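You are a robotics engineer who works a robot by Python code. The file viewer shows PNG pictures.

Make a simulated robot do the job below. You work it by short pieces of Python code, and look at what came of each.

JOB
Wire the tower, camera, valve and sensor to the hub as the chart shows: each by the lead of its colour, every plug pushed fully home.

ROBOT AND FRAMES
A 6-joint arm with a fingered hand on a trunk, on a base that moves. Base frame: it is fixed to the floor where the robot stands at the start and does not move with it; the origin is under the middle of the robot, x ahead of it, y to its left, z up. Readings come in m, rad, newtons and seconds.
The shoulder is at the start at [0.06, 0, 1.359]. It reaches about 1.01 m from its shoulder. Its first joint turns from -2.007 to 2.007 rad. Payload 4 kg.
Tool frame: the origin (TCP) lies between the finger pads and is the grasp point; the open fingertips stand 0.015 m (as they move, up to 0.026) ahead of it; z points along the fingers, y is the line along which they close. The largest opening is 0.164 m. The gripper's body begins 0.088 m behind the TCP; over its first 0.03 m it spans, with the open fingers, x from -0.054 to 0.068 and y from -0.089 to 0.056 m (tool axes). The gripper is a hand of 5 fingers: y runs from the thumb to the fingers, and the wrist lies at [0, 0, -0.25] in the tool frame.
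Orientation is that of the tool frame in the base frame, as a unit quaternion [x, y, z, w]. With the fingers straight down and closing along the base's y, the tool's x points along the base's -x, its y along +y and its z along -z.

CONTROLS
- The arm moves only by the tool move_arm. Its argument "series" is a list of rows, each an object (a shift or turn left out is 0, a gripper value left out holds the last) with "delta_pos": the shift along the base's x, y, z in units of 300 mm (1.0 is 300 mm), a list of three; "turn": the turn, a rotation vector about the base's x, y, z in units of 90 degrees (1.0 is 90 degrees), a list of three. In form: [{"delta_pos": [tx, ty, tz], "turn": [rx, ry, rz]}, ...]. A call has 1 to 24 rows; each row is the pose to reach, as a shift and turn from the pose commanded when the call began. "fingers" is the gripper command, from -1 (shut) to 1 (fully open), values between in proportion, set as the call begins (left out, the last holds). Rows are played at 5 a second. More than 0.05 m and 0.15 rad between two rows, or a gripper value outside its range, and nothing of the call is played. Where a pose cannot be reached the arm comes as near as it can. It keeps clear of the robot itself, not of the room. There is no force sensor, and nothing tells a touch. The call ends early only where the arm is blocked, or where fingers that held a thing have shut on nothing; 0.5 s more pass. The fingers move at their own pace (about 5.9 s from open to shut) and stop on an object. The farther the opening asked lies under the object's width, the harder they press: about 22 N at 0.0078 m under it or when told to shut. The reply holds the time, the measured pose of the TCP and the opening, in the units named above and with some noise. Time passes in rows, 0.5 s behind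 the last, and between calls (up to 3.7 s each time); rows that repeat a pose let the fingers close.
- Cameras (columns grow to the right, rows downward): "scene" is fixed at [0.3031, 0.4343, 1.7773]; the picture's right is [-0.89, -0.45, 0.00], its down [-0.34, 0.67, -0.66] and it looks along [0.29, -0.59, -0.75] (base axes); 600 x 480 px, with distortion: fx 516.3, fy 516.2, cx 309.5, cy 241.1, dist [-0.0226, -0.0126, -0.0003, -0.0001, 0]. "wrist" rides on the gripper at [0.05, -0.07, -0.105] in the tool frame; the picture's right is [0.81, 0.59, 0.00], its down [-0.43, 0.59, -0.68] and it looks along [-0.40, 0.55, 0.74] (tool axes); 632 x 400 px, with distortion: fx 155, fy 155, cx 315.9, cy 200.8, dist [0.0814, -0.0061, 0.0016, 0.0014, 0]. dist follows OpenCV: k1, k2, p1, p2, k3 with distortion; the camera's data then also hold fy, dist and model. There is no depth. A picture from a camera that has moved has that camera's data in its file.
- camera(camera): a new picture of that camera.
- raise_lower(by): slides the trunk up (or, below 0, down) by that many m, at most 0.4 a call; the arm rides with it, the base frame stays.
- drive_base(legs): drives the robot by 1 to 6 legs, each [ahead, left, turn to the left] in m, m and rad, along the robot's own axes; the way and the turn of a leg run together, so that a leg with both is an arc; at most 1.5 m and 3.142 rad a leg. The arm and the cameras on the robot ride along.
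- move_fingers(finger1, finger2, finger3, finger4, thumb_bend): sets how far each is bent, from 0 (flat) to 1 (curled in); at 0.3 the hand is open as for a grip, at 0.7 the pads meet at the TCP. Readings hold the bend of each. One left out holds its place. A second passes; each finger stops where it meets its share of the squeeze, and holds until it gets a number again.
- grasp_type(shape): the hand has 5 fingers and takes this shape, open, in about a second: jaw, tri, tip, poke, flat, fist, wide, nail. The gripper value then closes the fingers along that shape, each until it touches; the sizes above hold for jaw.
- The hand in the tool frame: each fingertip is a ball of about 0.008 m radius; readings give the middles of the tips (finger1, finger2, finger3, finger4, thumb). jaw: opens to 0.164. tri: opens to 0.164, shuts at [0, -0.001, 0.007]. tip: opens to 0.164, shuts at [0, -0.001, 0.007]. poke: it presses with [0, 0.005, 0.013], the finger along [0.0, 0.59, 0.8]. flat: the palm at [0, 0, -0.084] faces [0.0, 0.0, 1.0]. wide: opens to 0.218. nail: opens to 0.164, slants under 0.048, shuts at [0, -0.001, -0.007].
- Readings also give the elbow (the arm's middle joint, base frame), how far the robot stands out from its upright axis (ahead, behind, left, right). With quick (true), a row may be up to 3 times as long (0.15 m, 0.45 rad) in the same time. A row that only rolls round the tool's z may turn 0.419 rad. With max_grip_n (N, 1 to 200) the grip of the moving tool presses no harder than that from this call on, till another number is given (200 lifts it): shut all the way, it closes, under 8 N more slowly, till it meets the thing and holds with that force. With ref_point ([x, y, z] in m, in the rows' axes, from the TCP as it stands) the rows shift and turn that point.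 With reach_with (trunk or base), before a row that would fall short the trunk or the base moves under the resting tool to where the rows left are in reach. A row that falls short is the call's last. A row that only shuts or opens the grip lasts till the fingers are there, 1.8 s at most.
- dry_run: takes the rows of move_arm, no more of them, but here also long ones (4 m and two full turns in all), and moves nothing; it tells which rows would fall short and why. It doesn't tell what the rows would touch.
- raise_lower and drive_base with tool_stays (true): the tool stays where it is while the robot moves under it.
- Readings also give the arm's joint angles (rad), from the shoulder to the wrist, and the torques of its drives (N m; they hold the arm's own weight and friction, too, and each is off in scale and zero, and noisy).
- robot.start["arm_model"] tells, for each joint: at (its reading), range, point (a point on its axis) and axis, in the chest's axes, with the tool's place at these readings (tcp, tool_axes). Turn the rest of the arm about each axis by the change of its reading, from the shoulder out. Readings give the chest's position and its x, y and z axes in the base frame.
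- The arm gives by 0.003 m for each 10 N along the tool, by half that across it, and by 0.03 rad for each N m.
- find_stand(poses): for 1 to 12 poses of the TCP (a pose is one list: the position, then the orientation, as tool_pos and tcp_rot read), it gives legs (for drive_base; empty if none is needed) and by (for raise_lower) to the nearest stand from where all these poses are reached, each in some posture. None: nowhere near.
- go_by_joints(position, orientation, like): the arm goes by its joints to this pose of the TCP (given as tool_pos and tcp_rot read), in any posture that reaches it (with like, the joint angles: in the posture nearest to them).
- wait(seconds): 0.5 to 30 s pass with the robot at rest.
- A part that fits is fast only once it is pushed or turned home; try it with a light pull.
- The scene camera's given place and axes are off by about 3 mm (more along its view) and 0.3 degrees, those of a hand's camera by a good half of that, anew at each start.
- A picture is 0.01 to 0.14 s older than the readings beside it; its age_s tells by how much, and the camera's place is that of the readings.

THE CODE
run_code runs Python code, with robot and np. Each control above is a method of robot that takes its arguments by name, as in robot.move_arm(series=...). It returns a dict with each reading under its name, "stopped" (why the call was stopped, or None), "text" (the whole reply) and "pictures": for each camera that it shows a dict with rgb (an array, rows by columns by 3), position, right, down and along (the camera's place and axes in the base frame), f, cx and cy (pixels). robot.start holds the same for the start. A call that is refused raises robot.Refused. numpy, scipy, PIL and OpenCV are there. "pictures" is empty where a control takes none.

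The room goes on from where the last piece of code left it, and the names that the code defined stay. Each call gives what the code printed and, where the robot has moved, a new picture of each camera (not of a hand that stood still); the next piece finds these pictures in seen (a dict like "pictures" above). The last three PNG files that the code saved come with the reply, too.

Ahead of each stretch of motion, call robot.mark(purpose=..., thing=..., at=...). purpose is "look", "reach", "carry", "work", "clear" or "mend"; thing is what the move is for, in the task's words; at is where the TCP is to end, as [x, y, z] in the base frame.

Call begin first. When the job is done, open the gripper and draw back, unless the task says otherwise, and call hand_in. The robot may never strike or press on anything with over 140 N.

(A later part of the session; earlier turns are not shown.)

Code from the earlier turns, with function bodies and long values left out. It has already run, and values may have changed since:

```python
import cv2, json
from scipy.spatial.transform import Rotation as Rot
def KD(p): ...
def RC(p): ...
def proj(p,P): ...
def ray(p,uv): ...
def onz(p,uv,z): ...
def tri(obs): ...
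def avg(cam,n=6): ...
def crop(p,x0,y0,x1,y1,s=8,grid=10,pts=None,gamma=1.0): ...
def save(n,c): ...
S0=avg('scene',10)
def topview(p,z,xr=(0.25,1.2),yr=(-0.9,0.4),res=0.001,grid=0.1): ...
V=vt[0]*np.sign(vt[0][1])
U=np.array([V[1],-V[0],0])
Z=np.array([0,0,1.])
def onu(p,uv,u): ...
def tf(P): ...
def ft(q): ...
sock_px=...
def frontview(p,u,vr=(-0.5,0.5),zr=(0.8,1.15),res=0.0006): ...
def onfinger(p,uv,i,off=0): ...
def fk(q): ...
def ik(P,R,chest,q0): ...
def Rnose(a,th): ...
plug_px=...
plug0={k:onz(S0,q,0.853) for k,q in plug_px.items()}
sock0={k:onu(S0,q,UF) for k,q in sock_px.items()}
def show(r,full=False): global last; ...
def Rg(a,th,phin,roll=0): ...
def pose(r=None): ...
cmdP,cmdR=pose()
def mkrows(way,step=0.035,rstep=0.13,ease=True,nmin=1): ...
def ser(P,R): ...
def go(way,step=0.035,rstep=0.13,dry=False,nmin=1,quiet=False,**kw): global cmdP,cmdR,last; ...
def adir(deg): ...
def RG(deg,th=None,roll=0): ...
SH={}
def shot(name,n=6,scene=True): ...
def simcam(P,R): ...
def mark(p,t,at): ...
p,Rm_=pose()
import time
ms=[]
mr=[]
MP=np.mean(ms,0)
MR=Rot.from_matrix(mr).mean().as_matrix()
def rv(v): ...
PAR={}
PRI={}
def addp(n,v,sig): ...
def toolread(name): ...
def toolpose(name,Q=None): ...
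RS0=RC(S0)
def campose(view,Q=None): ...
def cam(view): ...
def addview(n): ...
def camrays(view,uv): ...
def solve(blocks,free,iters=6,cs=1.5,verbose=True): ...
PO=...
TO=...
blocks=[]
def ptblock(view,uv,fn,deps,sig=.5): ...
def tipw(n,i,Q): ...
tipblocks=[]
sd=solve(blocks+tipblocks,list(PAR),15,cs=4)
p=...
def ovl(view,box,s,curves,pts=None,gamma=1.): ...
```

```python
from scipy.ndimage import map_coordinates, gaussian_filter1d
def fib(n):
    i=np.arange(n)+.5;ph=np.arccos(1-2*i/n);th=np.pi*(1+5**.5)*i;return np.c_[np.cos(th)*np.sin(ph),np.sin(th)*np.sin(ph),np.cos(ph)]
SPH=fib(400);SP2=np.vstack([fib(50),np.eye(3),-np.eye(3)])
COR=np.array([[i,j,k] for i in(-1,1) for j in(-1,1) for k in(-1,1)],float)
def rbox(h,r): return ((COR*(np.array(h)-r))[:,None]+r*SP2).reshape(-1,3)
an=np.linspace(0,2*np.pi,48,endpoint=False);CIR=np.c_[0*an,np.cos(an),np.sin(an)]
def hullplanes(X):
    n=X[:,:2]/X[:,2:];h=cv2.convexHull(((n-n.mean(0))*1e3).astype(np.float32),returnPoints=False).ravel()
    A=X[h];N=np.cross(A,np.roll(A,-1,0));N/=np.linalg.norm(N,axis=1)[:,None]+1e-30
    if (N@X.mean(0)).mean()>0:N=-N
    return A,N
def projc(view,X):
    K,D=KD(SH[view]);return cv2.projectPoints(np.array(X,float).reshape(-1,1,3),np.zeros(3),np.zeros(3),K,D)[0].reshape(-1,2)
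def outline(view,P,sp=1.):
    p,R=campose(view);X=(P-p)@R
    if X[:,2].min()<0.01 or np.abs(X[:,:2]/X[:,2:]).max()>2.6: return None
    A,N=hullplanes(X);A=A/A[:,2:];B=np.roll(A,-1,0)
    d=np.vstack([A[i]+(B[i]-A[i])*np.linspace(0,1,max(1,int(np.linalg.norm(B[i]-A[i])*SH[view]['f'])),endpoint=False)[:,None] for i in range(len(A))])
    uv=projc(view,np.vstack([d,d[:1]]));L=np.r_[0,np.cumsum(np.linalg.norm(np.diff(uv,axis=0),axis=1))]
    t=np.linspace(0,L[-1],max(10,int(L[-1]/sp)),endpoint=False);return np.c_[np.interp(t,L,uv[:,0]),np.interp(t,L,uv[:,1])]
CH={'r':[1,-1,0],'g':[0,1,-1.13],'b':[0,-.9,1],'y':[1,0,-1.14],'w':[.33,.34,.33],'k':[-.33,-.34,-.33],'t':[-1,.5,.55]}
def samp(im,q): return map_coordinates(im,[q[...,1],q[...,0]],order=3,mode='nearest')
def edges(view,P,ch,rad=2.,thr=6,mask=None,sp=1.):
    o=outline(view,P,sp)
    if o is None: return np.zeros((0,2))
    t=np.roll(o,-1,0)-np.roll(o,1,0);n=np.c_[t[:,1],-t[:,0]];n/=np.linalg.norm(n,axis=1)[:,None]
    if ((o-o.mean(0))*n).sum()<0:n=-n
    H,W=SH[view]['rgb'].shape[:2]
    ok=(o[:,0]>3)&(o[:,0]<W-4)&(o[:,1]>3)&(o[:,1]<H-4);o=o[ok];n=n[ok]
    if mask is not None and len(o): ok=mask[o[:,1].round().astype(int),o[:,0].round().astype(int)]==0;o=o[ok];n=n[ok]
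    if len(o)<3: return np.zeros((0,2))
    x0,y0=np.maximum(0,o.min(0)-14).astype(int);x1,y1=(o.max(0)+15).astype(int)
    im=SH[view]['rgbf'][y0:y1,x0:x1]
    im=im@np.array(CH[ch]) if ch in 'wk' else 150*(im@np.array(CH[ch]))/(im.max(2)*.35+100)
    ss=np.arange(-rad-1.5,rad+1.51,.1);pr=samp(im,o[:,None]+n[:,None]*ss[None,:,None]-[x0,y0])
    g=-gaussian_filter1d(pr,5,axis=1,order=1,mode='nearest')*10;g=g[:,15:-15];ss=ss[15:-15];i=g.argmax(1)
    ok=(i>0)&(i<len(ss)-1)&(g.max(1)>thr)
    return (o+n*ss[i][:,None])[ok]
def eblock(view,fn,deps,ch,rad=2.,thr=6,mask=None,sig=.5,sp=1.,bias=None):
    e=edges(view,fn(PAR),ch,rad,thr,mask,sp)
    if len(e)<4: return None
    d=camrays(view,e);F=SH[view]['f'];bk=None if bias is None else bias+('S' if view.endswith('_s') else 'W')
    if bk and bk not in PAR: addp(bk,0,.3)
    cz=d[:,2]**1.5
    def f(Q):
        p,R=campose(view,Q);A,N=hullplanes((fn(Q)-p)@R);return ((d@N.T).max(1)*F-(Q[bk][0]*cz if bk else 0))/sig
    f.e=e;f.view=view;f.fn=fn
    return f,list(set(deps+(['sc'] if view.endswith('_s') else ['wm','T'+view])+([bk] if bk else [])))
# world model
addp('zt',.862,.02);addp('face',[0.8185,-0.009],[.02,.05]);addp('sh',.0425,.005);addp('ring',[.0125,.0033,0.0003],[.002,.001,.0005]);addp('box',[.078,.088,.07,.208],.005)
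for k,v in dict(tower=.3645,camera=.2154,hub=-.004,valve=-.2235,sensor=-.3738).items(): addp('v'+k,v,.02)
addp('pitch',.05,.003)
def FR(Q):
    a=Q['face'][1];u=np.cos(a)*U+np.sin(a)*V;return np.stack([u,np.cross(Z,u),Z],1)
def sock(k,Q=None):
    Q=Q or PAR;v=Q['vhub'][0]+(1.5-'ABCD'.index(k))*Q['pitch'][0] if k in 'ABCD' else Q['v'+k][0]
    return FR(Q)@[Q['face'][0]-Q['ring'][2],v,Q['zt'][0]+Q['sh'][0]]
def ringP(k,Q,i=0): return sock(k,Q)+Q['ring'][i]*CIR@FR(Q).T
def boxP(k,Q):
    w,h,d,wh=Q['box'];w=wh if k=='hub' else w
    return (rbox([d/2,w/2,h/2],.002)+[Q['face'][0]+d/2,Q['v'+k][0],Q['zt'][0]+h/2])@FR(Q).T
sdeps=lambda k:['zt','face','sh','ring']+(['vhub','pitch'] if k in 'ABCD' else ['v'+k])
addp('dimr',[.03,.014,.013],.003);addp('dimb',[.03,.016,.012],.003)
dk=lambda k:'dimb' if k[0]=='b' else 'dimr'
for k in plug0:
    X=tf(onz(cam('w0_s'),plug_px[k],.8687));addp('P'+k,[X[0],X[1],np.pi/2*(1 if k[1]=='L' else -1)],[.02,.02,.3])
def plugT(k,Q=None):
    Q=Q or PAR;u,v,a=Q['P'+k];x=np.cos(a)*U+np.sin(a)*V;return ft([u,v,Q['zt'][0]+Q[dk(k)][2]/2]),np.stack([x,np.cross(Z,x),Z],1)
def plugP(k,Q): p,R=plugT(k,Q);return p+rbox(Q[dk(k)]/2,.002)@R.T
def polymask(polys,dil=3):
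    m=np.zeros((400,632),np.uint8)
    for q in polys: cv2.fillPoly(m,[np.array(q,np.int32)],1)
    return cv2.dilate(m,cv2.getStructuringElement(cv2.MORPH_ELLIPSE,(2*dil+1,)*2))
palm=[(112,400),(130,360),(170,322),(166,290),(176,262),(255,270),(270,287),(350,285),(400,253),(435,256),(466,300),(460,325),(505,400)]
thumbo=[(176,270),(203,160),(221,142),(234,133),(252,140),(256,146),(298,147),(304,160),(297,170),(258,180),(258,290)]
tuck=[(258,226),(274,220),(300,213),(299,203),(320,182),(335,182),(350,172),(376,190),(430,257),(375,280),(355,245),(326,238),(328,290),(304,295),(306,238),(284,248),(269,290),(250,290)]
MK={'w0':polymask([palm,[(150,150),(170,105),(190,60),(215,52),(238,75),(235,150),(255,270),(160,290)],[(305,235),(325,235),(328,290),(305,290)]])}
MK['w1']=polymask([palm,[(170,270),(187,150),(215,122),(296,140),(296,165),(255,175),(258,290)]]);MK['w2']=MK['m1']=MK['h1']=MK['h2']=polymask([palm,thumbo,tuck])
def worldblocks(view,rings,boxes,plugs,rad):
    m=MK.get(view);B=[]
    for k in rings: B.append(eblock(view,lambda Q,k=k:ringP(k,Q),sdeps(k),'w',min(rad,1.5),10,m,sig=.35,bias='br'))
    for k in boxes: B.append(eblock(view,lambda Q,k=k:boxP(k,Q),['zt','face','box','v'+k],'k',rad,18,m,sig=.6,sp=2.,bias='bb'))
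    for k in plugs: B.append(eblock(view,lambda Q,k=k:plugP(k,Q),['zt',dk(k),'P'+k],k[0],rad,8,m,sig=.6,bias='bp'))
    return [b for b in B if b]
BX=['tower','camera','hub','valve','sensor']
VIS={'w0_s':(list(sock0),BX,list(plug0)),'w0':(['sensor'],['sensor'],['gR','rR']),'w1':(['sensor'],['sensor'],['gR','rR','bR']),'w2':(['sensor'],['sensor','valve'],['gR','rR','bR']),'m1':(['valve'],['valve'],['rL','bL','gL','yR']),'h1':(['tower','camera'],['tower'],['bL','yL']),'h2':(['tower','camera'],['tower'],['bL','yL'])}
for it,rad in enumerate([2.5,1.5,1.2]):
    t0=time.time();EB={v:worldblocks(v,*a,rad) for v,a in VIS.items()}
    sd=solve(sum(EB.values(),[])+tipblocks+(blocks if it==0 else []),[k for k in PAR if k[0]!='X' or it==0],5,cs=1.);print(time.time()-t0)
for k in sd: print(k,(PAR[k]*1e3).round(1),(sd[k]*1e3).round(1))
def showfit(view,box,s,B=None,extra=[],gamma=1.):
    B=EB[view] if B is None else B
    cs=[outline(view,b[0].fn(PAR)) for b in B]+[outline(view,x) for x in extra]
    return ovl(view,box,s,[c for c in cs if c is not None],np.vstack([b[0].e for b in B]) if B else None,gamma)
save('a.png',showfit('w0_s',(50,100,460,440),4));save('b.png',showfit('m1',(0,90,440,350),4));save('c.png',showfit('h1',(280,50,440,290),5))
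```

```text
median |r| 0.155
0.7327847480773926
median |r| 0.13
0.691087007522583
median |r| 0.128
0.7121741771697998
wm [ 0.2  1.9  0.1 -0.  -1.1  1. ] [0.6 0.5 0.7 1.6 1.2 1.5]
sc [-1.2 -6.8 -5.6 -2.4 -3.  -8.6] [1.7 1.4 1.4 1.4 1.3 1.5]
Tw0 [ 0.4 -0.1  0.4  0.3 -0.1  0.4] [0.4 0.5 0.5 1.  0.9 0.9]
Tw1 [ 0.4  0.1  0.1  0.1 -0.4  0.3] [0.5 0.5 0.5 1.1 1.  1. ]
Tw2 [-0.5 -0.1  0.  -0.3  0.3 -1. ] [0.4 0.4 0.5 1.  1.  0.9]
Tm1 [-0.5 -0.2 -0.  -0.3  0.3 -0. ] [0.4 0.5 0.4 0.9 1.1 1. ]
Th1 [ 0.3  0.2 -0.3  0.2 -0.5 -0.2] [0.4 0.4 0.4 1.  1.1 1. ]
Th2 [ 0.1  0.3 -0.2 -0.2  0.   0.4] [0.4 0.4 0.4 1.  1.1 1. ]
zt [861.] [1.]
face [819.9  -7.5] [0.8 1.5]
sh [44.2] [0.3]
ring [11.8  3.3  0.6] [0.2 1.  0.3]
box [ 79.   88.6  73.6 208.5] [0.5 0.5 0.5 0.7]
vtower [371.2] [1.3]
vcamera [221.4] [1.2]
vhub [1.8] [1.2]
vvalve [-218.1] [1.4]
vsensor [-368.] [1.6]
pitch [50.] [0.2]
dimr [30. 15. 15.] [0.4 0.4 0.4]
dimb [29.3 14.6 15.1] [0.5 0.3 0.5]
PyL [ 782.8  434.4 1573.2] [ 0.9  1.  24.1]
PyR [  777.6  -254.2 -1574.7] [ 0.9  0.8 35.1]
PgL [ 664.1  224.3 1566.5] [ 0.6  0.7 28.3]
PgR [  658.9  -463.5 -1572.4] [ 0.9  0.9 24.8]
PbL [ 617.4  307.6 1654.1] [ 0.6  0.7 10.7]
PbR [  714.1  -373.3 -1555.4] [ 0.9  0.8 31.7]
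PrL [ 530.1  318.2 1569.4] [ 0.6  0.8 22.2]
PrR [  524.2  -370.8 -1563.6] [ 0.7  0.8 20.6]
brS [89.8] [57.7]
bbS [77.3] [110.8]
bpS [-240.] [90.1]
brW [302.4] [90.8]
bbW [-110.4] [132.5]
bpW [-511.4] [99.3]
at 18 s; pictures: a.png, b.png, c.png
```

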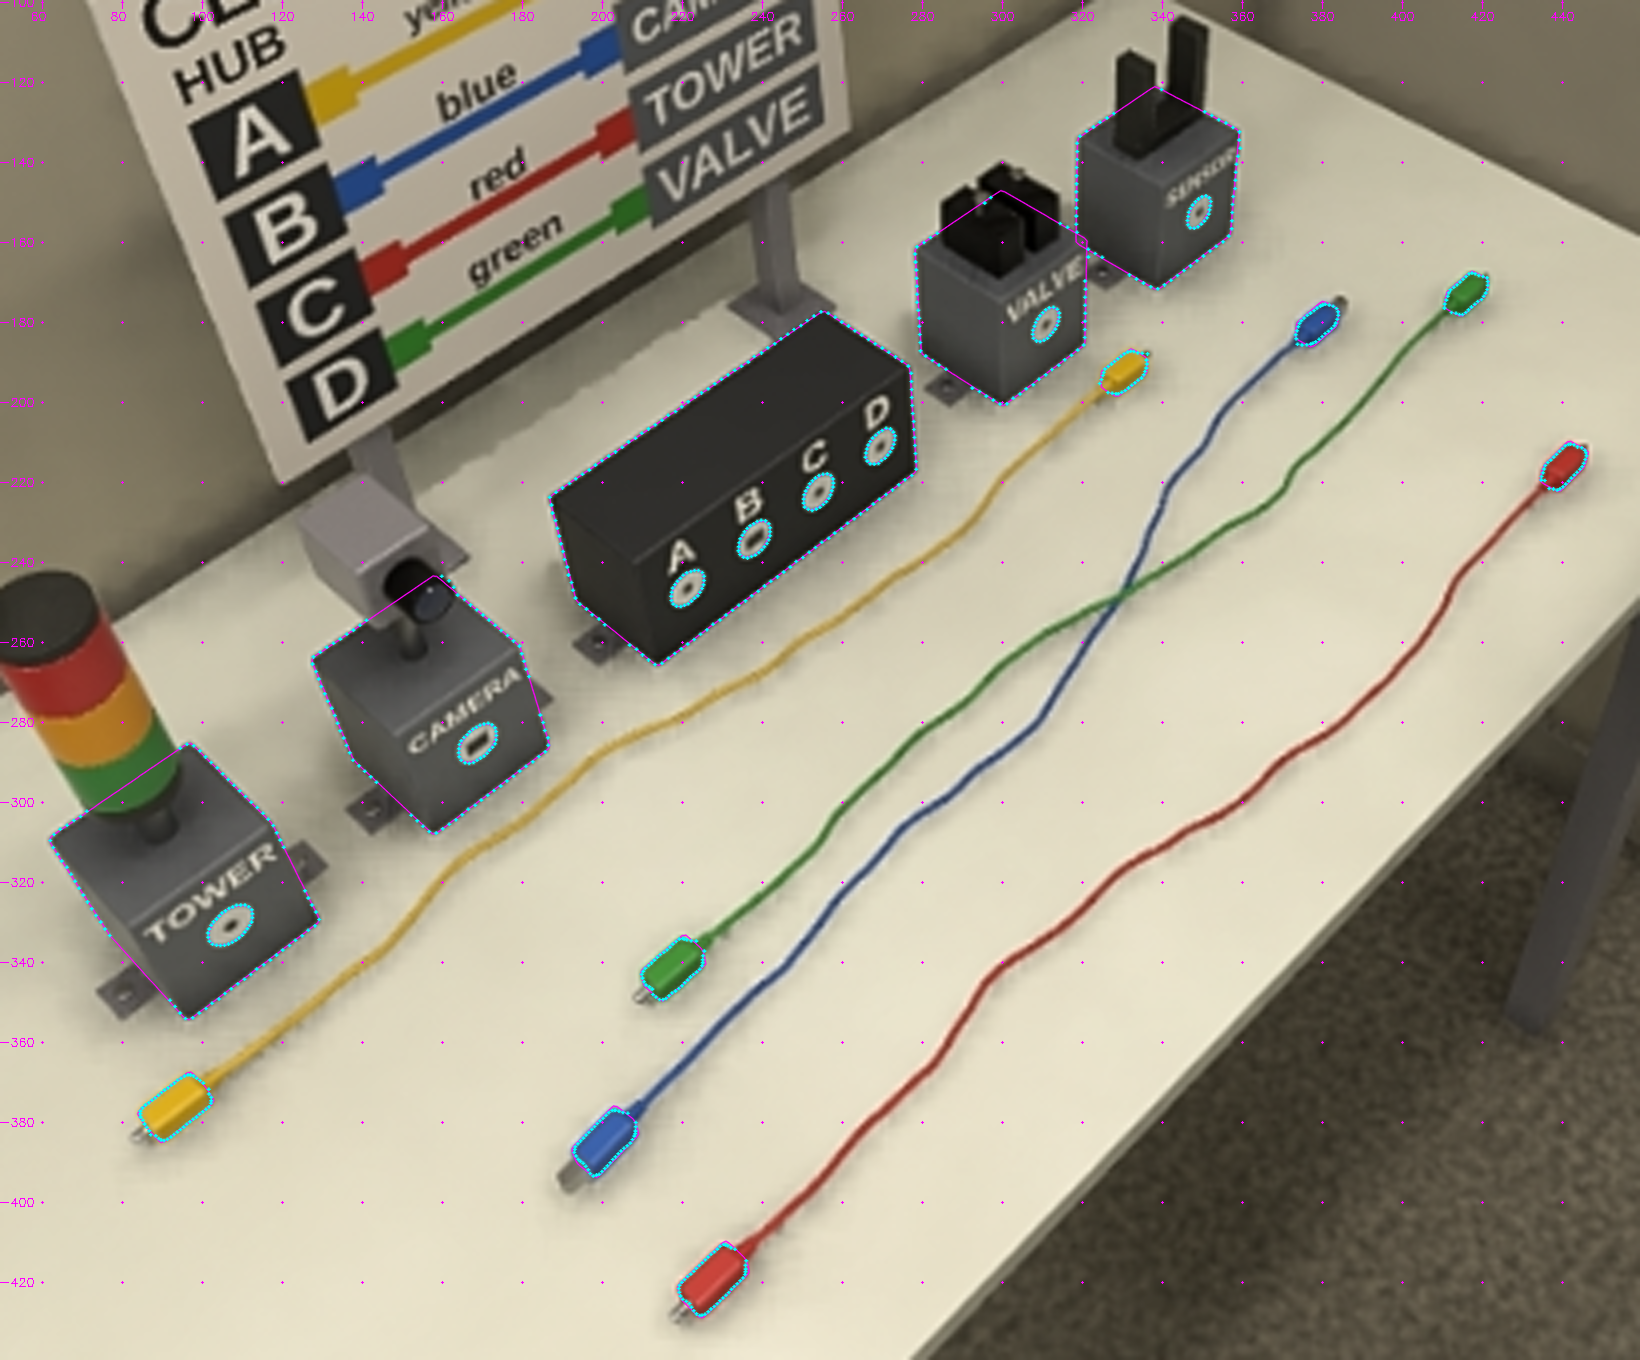

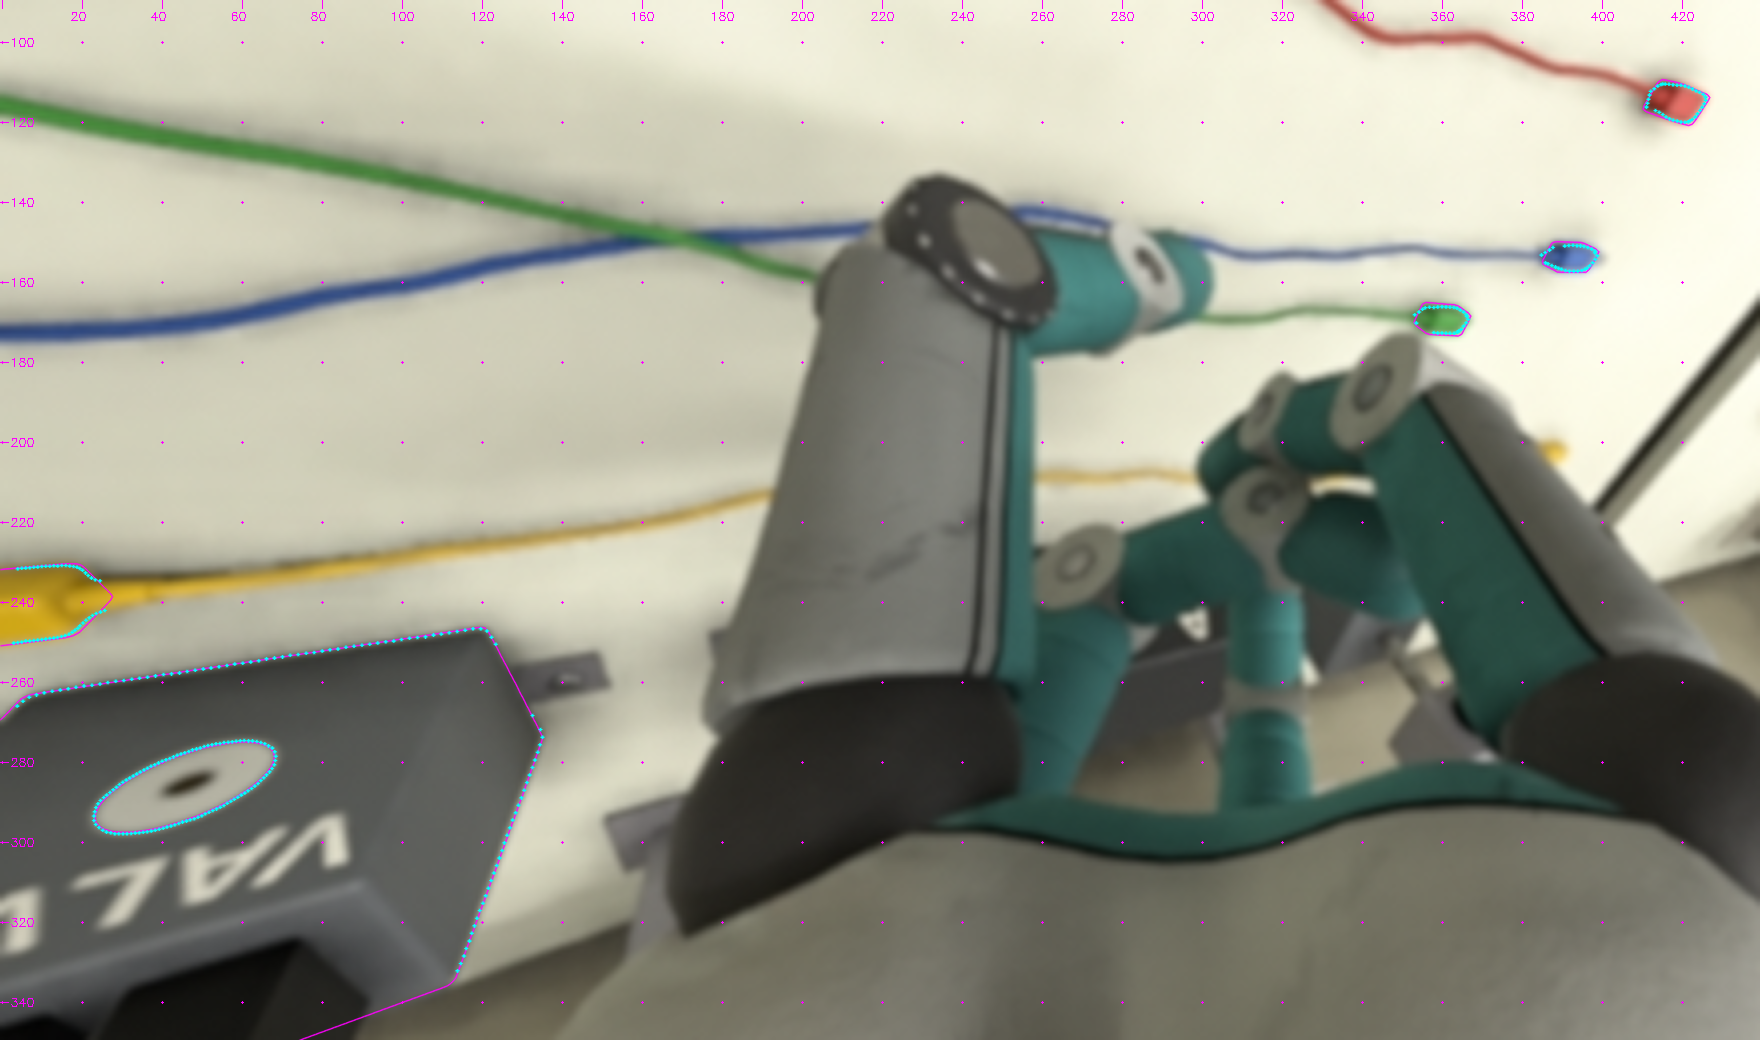

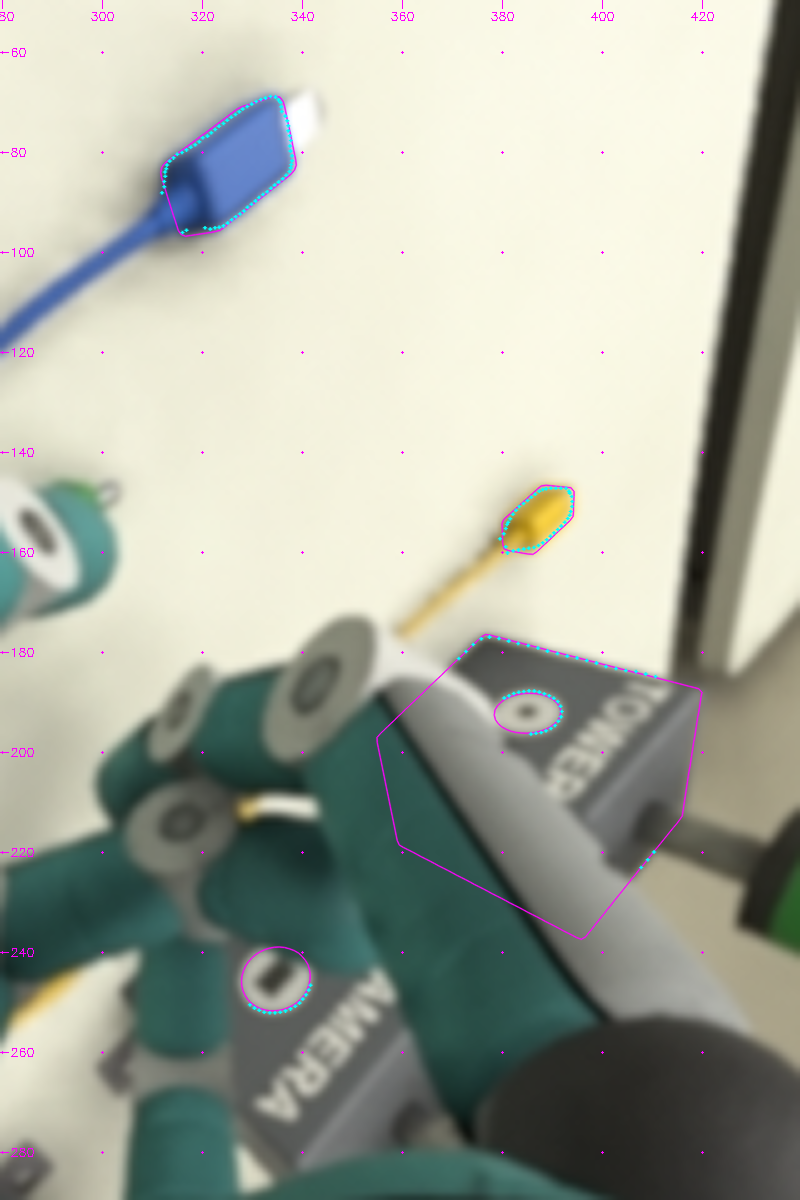

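```python
TH=np.radians(44)
PIN=np.array([-0.00455,-0.0015,0.007])   # pinch point in tool axes
def grasp(k,back=0.0095,h=0.0105):
    p,R=plugT(k);Rg_=RG(np.degrees(PAR['P'+k][2]));c=p-back*R[:,0];c[2]=PAR['zt'][0]+h
    return c-Rg_@PIN,Rg_
cmdP=(toolpose('h1')[0]+toolpose('h2')[0])/2
G,R=grasp('gL');mark('reach','left plug of the green lead',G)
show(robot.move_fingers(finger2=0.657,finger3=0.628,thumb_bend=0.628))
go([(G-0.028*R[:,2],R)],step=0.025);w=shot('g1')
save('a.png',crop(w,260,120,380,220,10));save('b.png',crop(SH['g1_s'],180,290,270,370,12))
```

```text
t 19.1 stop None pos [0.6979, 0.0076, 0.9442] rot [0.648, 0.672, 0.317, -0.167] w 0.0202 fingers bend [0.82, 0.65, 0.62, 1.0, 0.62]
 tips [[-0.0097, 0.004, -0.0117], [0.0109, 0.015, 0.007], [-0.0148, 0.0197, 0.0071], [0.0201, 0.0068, -0.0466], [-0.0003, -0.025, 0.0077]]
 q [0.323, 0.286, 0.0, 1.775, 0.785, 1.236, -0.689] tau [0.76, -16.49, 0.34, -9.88, 0.69, 0.42, 0.01] chest [0.1058, 0.0093, 0.96]
t 20.0 stop None pos [0.6919, 0.0009, 0.8986] rot [0.647, 0.663, 0.334, -0.175] w 0.0202 fingers bend [0.82, 0.65, 0.62, 1.0, 0.62]
 tips [[-0.0097, 0.004, -0.0117], [0.0109, 0.015, 0.007], [-0.0148, 0.0197, 0.0071], [0.0201, 0.0068, -0.0466], [-0.0003, -0.025, 0.0077]]
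 q [0.351, 0.34, 0.0, 1.841, 0.852, 1.187, -0.808] tau [0.49, -16.6, 0.31, -9.4, 0.66, 0.5, 0.01] chest [0.1058, 0.0092, 0.96]
 rows 2 err mm uvz [ 0.6 -1.5 -1.4] mrad [ 4.8 -2.  -5.2]
at 20 s; pictures: scene, wrist, a.png, b.png
```

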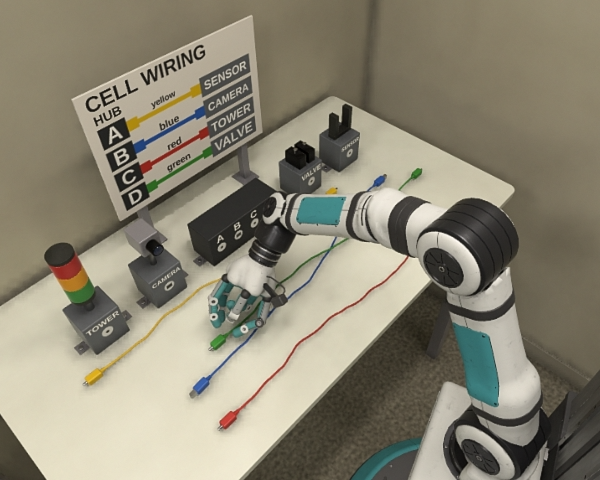

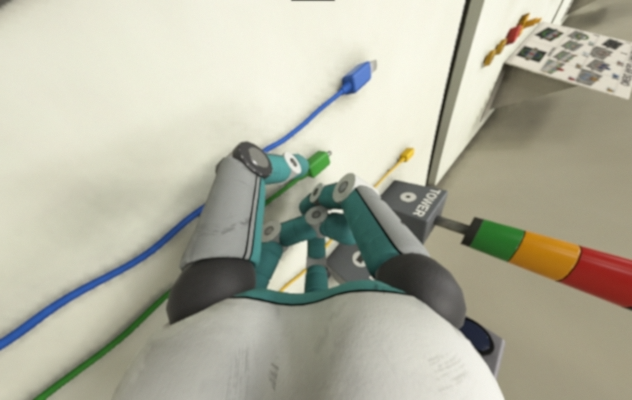

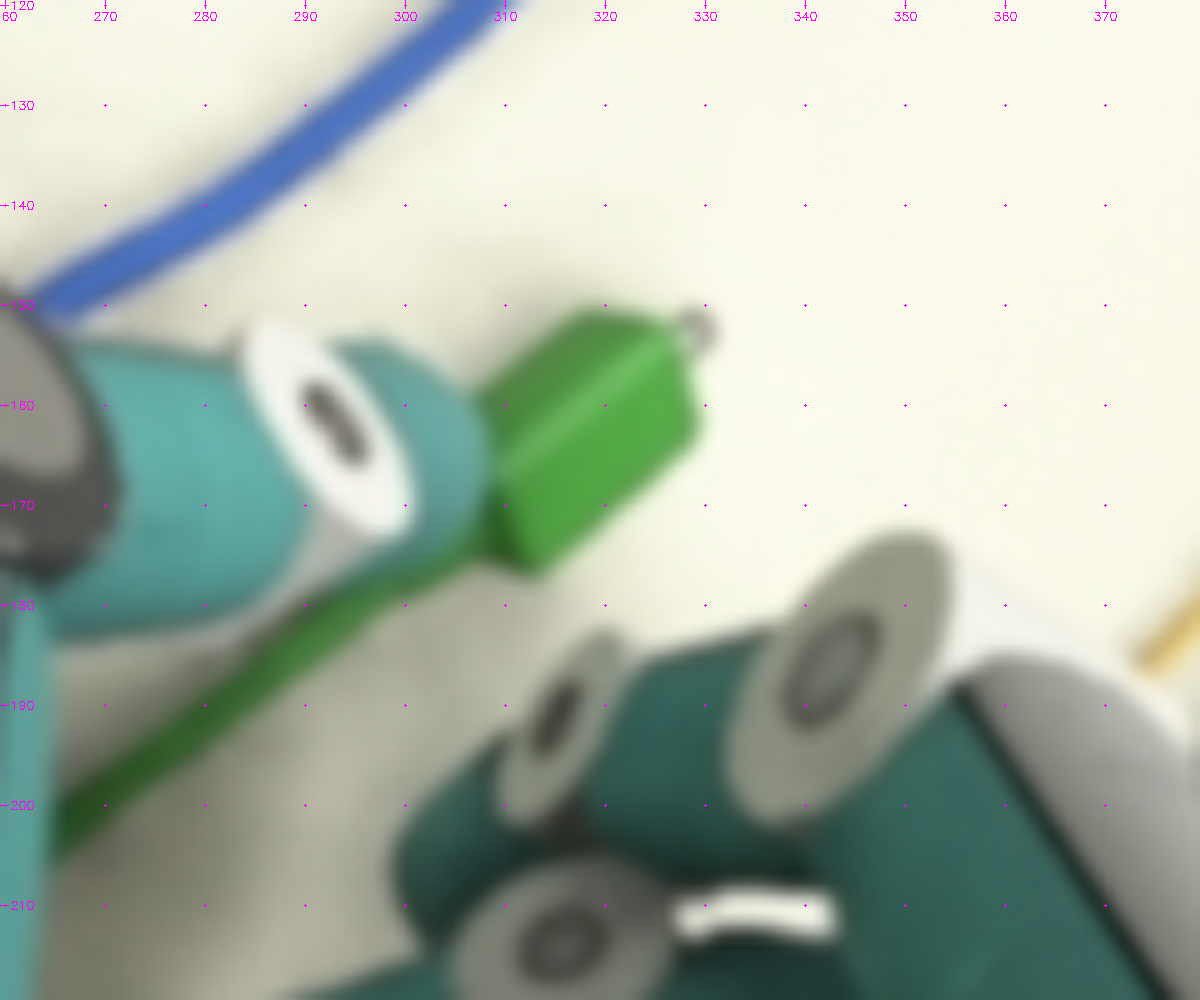

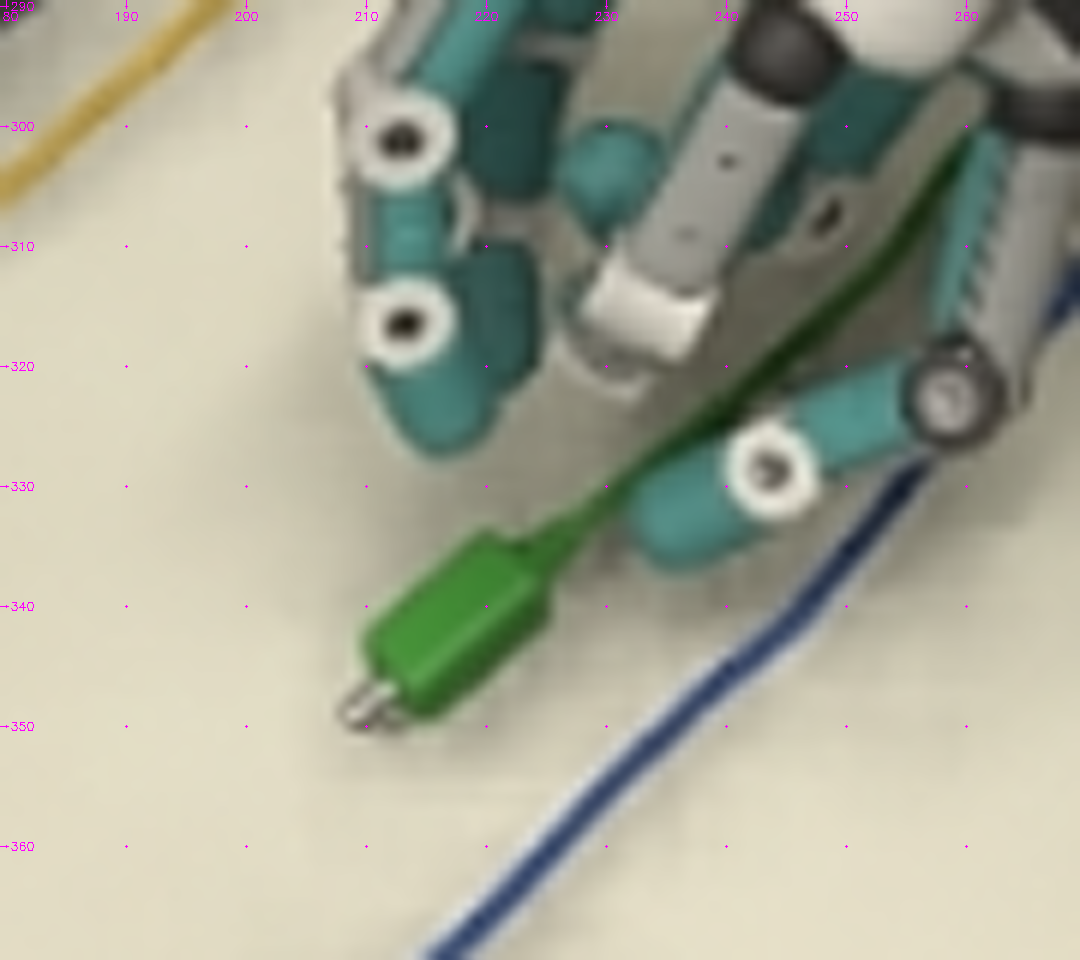

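```python
thumbp=[(178,268),(208,170),(230,150),(244,140),(262,150),(297,153),(308,161),(308,171),(298,178),(266,184),(264,290)]
MKP=polymask([palm,thumbp,tuck],2)
def addshot(n,rings,boxes,plugs,mask):
    addview(n);MK[n]=mask;VIS[n]=(rings,boxes,plugs)
    for rad in(3,1.5):
        EB[n]=worldblocks(n,rings,boxes,plugs,rad);solve(EB[n],['T'+n],4,cs=1.,verbose=False)
def addtips(n,o):
    for i,uv in o.items(): tipblocks.append(ptblock(n+'_s',uv,lambda Q,n=n,i=i:tipw(n,i,Q),['T'+n],.5))
def bundle(new=[],pr=['wm','sc','zt','face','sh','ring','dimr','dimb']):
    for it in range(2):
        for v in new:
            if v in VIS: EB[v]=worldblocks(v,*VIS[v],1.3)
        sd=solve(sum(EB.values(),[])+tipblocks,[k for k in PAR if k[0]!='X'],4,cs=1.,verbose=it==1)
    for k in pr: print(k,(PAR[k]*1e3).round(1),(sd[k]*1e3).round(1))
    return sd
addshot('g1',['tower','camera'],['tower','camera'],['gL','bL','yL'],MKP);addtips('g1',{1:(216.3,322.7),4:(236.5,332.5)})
sd=bundle(['g1'],['wm','sc','zt','face','sh','ring','dimr','dimb','Tg1','PgL','bpW'])
addp('pin',[.010,.00275],[.002,.0005])
def pinloc(Q): return np.vstack([SP2*Q['pin'][1]+[.015+Q['pin'][0]-Q['pin'][1],0,0],CIR*Q['pin'][1]+[.015,0,0]])
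p,R=plugT('gL');tp=[tipw('g1',i,PAR)+.008*SPH for i in range(5)]
save('a.png',showfit('g1',(280,135,350,215),14,extra=[p+pinloc(PAR)@R.T]+tp))
save('b.png',showfit('g1_s',(195,295,265,360),14,B=[],extra=[p+pinloc(PAR)@R.T,plugP('gL',PAR)]+tp))
```

```text
median |r| 0.143
wm [ 0.2  2.2  0.6  1.4 -1.   1.3] [0.5 0.4 0.6 1.4 1.1 1.4]
sc [-1.7 -6.7 -5.3 -2.1 -2.9 -8. ] [1.6 1.4 1.3 1.3 1.2 1.4]
zt [859.8] [0.8]
face [820.3  -7.1] [0.7 1.4]
sh [44.4] [0.2]
ring [11.9  3.3  0.6] [0.2 1.  0.3]
dimr [30.2 15.2 15.2] [0.3 0.3 0.3]
dimb [29.1 14.8 15.7] [0.4 0.2 0.4]
Tg1 [ 0.5  0.7  0.7 -0.2  0.1  0.8] [0.3 0.4 0.4 1.  1.  0.9]
PgL [ 664.   224.3 1568.9] [ 0.6  0.6 15.5]
bpW [-570.9] [84.2]
at 20 s; pictures: a.png, b.png
```

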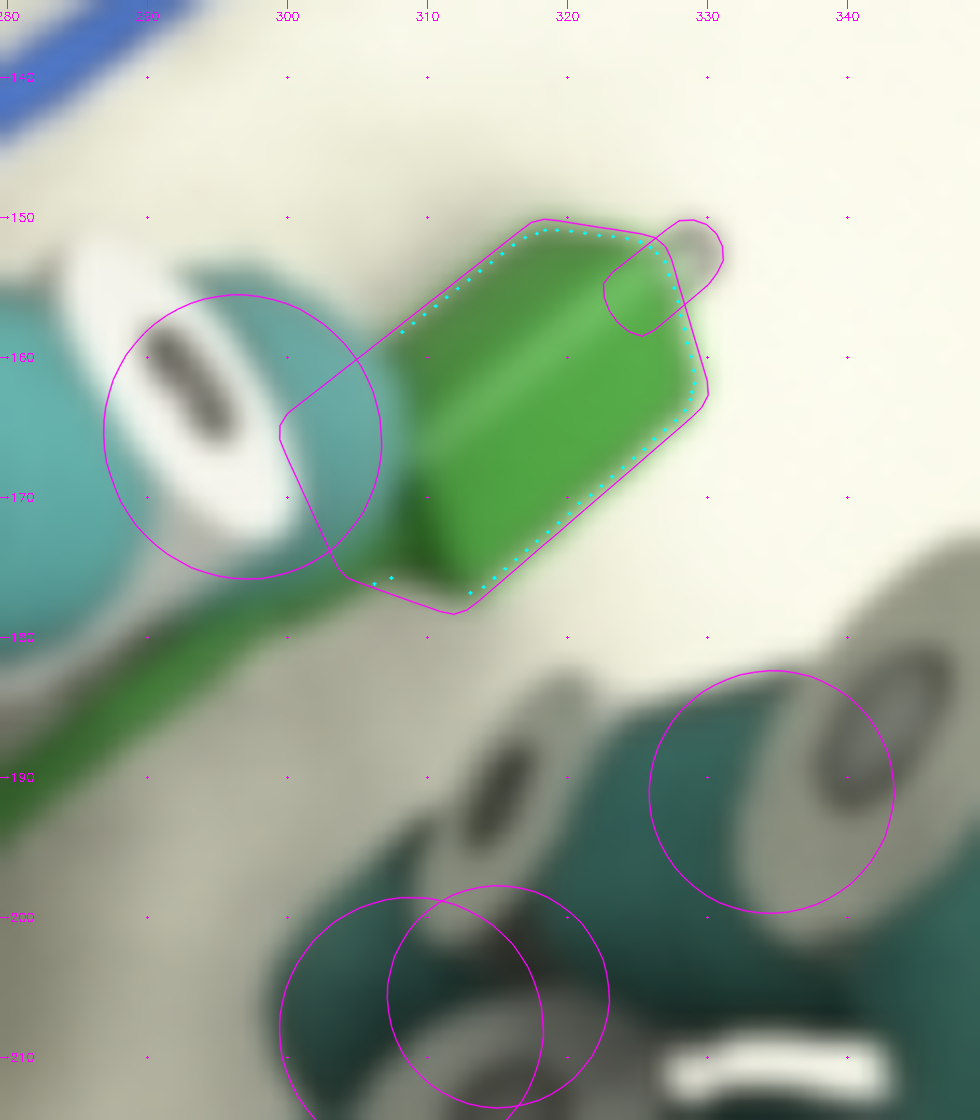

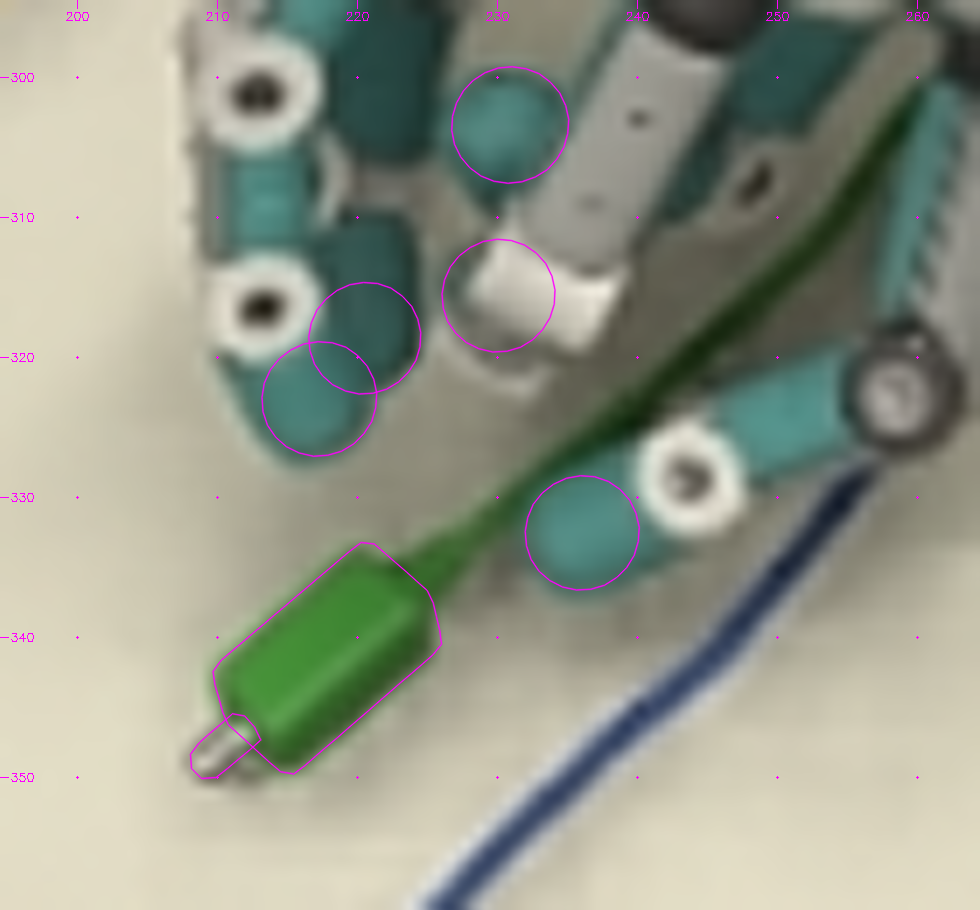

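```python
def offs(n):
    p,R=toolpose(n);return p-cmdP
G,R=grasp('gL',h=0.0108);o=offs('g1');print(o*1e3)
go([(G-o,R)],step=0.01);shot('g2')
show(robot.move_fingers(finger3=0.70,thumb_bend=0.70));shot('g3')
def pair(a,b,box=(280,140,360,220),s=10,**k): return np.hstack([crop(SH[a],*box,s,**k),crop(SH[b],*box,s,**k)])
save('a.png',pair('g2','g3'));save('b.png',pair('g2_s','g3_s',(190,305,260,365),12))
```

```text
[ 0.7230127  -0.92368351 -0.68807684]
t 20.9 stop None pos [0.6976, 0.0219, 0.8808] rot [0.646, 0.664, 0.333, -0.176] w 0.0202 fingers bend [0.82, 0.65, 0.62, 1.0, 0.62]
 tips [[-0.0097, 0.004, -0.0117], [0.0109, 0.015, 0.007], [-0.0148, 0.0197, 0.0071], [0.0201, 0.0068, -0.0466], [0.0008, -0.0231, 0.0061]]
 q [0.311, 0.365, 0.0, 1.864, 0.88, 1.131, -0.824] tau [0.65, -15.94, 0.47, -8.87, 0.48, 0.28, 0.07] chest [0.1058, 0.0094, 0.9601]
 rows 3 err mm uvz [1.2 0.1 1.1] mrad [ 4.4 -0.4 -3.9]
t 22.1 stop None pos [0.6969, 0.0208, 0.8804] rot [0.647, 0.663, 0.333, -0.176] w 0.0175 fingers bend [0.82, 0.65, 0.68, 1.0, 0.69]
 tips [[-0.0097, 0.004, -0.0117], [0.0109, 0.015, 0.007], [-0.0053, 0.0089, 0.0075], [0.0201, 0.0068, -0.0466], [0.0001, -0.0196, 0.0087]]
 q [0.311, 0.365, 0.0, 1.862, 0.88, 1.133, -0.82] tau [0.44, -16.27, 0.41, -7.87, 0.46, 0.18, -0.02] chest [0.1056, 0.0092, 0.96]
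at 22 s; pictures: scene, wrist, a.png, b.png
```

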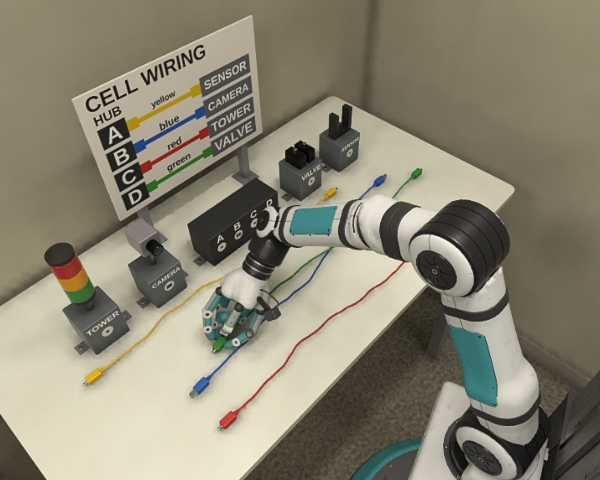

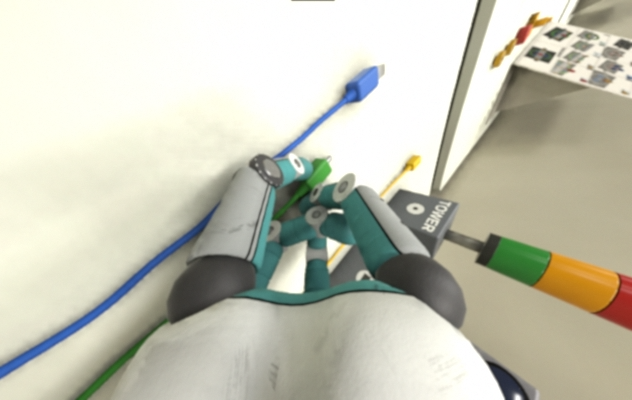

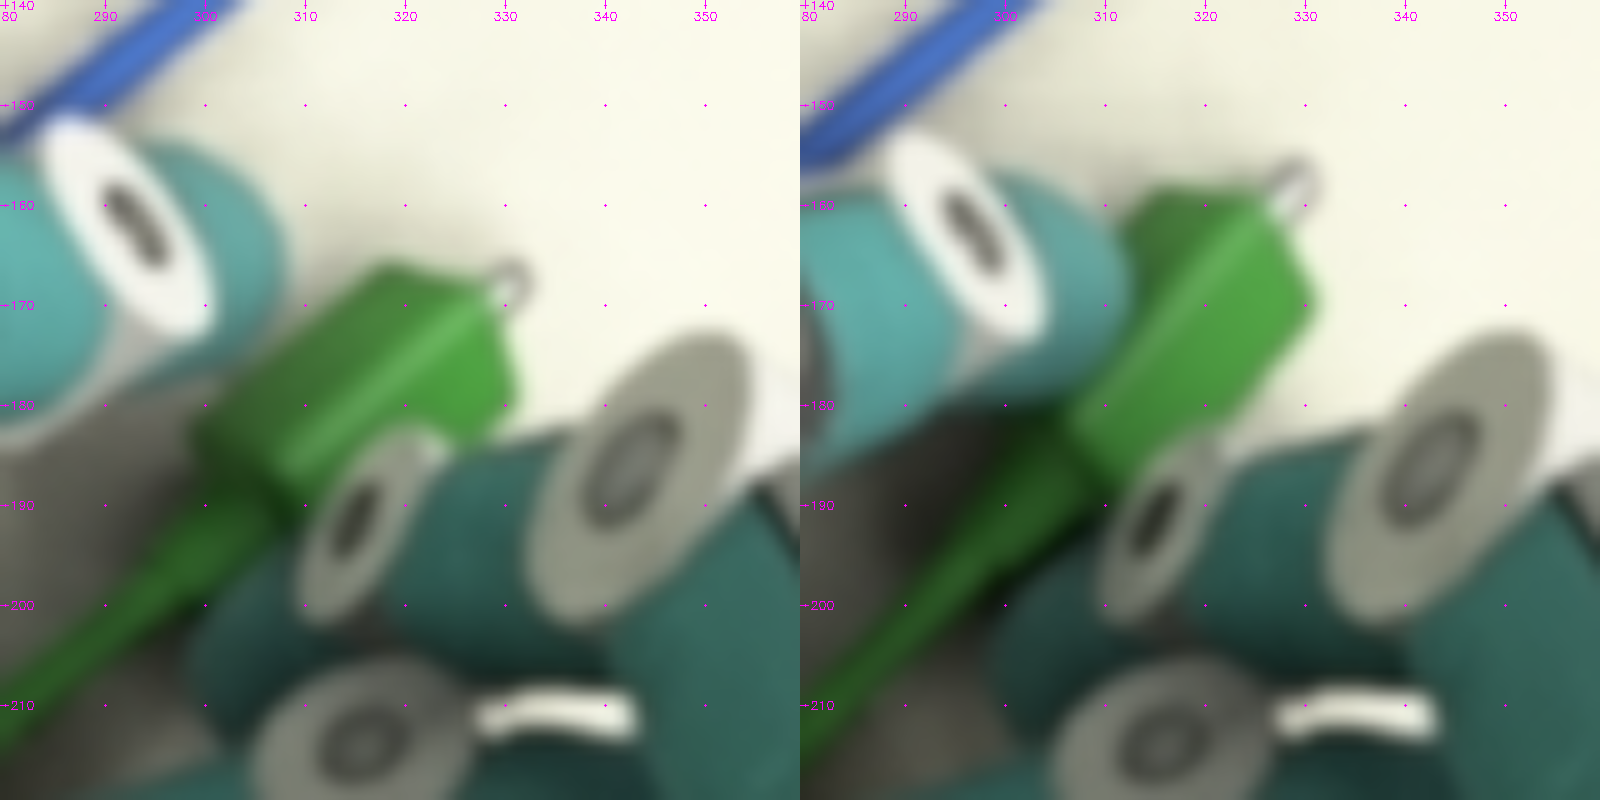

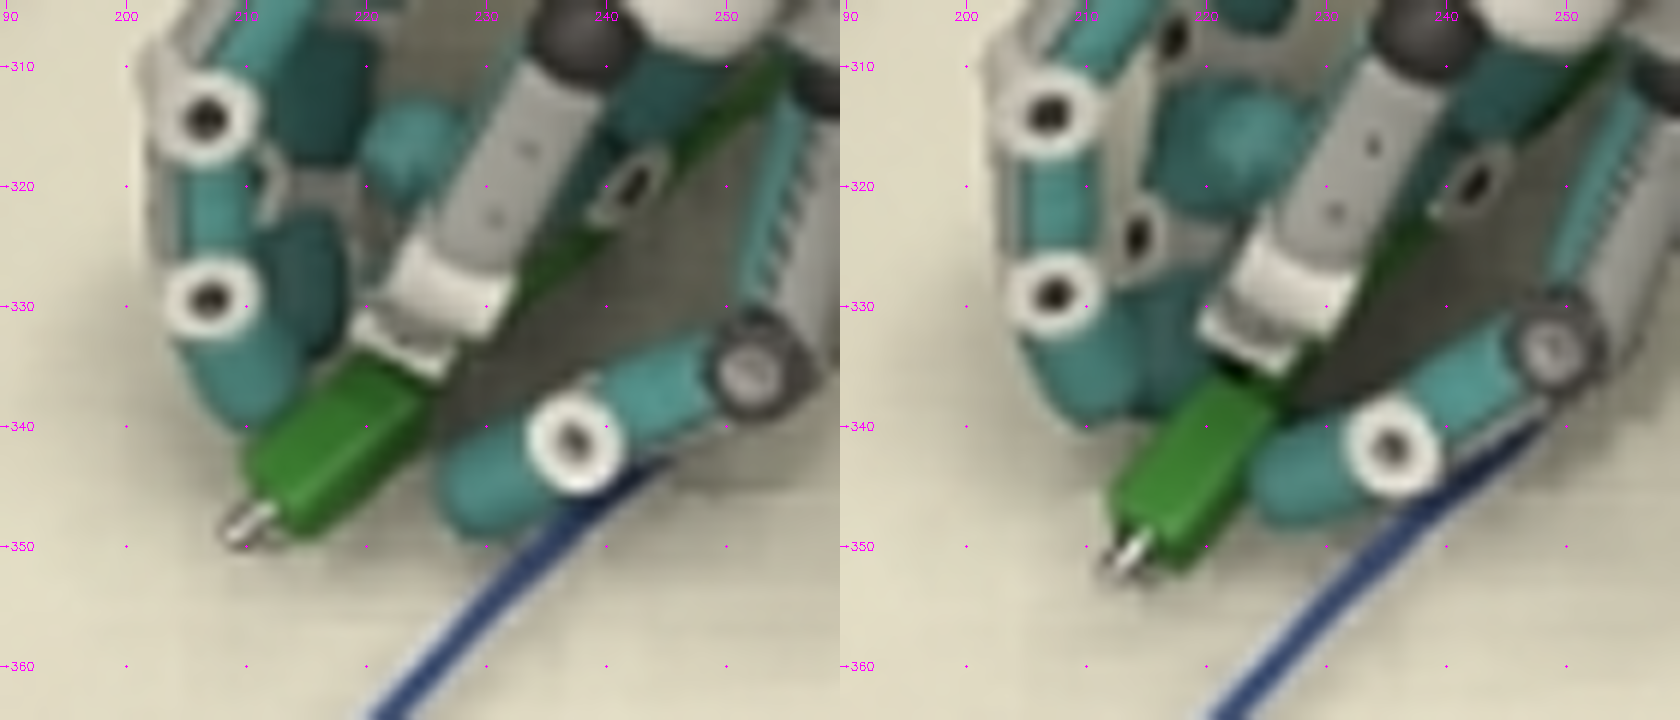

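```python
mark('carry','left plug of the green lead, to hub socket D',sock('D')-0.045*U)
go([(cmdP+0.02*Z-0.003*V,cmdR,0.008),(cmdP+0.05*Z-0.03*V,cmdR)],step=0.02);shot('g4')
save('a.png',pair('g3','g4'));save('b.png',pair('g3_s','g4_s',(185,280,265,365),10))
```

```text
t 23.9 stop None pos [0.6886, -0.0072, 0.929] rot [0.645, 0.666, 0.332, -0.176] w 0.02 fingers bend [0.83, 0.65, 0.71, 1.0, 0.7]
 tips [[-0.0106, 0.0028, -0.0132], [0.0109, 0.015, 0.007], [-0.0021, 0.0072, 0.0048], [0.0201, 0.0068, -0.0466], [-0.0001, -0.0217, 0.0098]]
 q [0.37, 0.305, 0.0, 1.81, 0.822, 1.246, -0.77] tau [0.03, -16.21, 0.47, -9.73, 0.73, 0.61, 0.02] chest [0.1058, 0.0092, 0.96]
 rows 5 err mm uvz [ 0.6 -0.4 -0.7] mrad [ 2.1 -0.5  0.4]
at 24 s; pictures: scene, wrist, a.png, b.png
```

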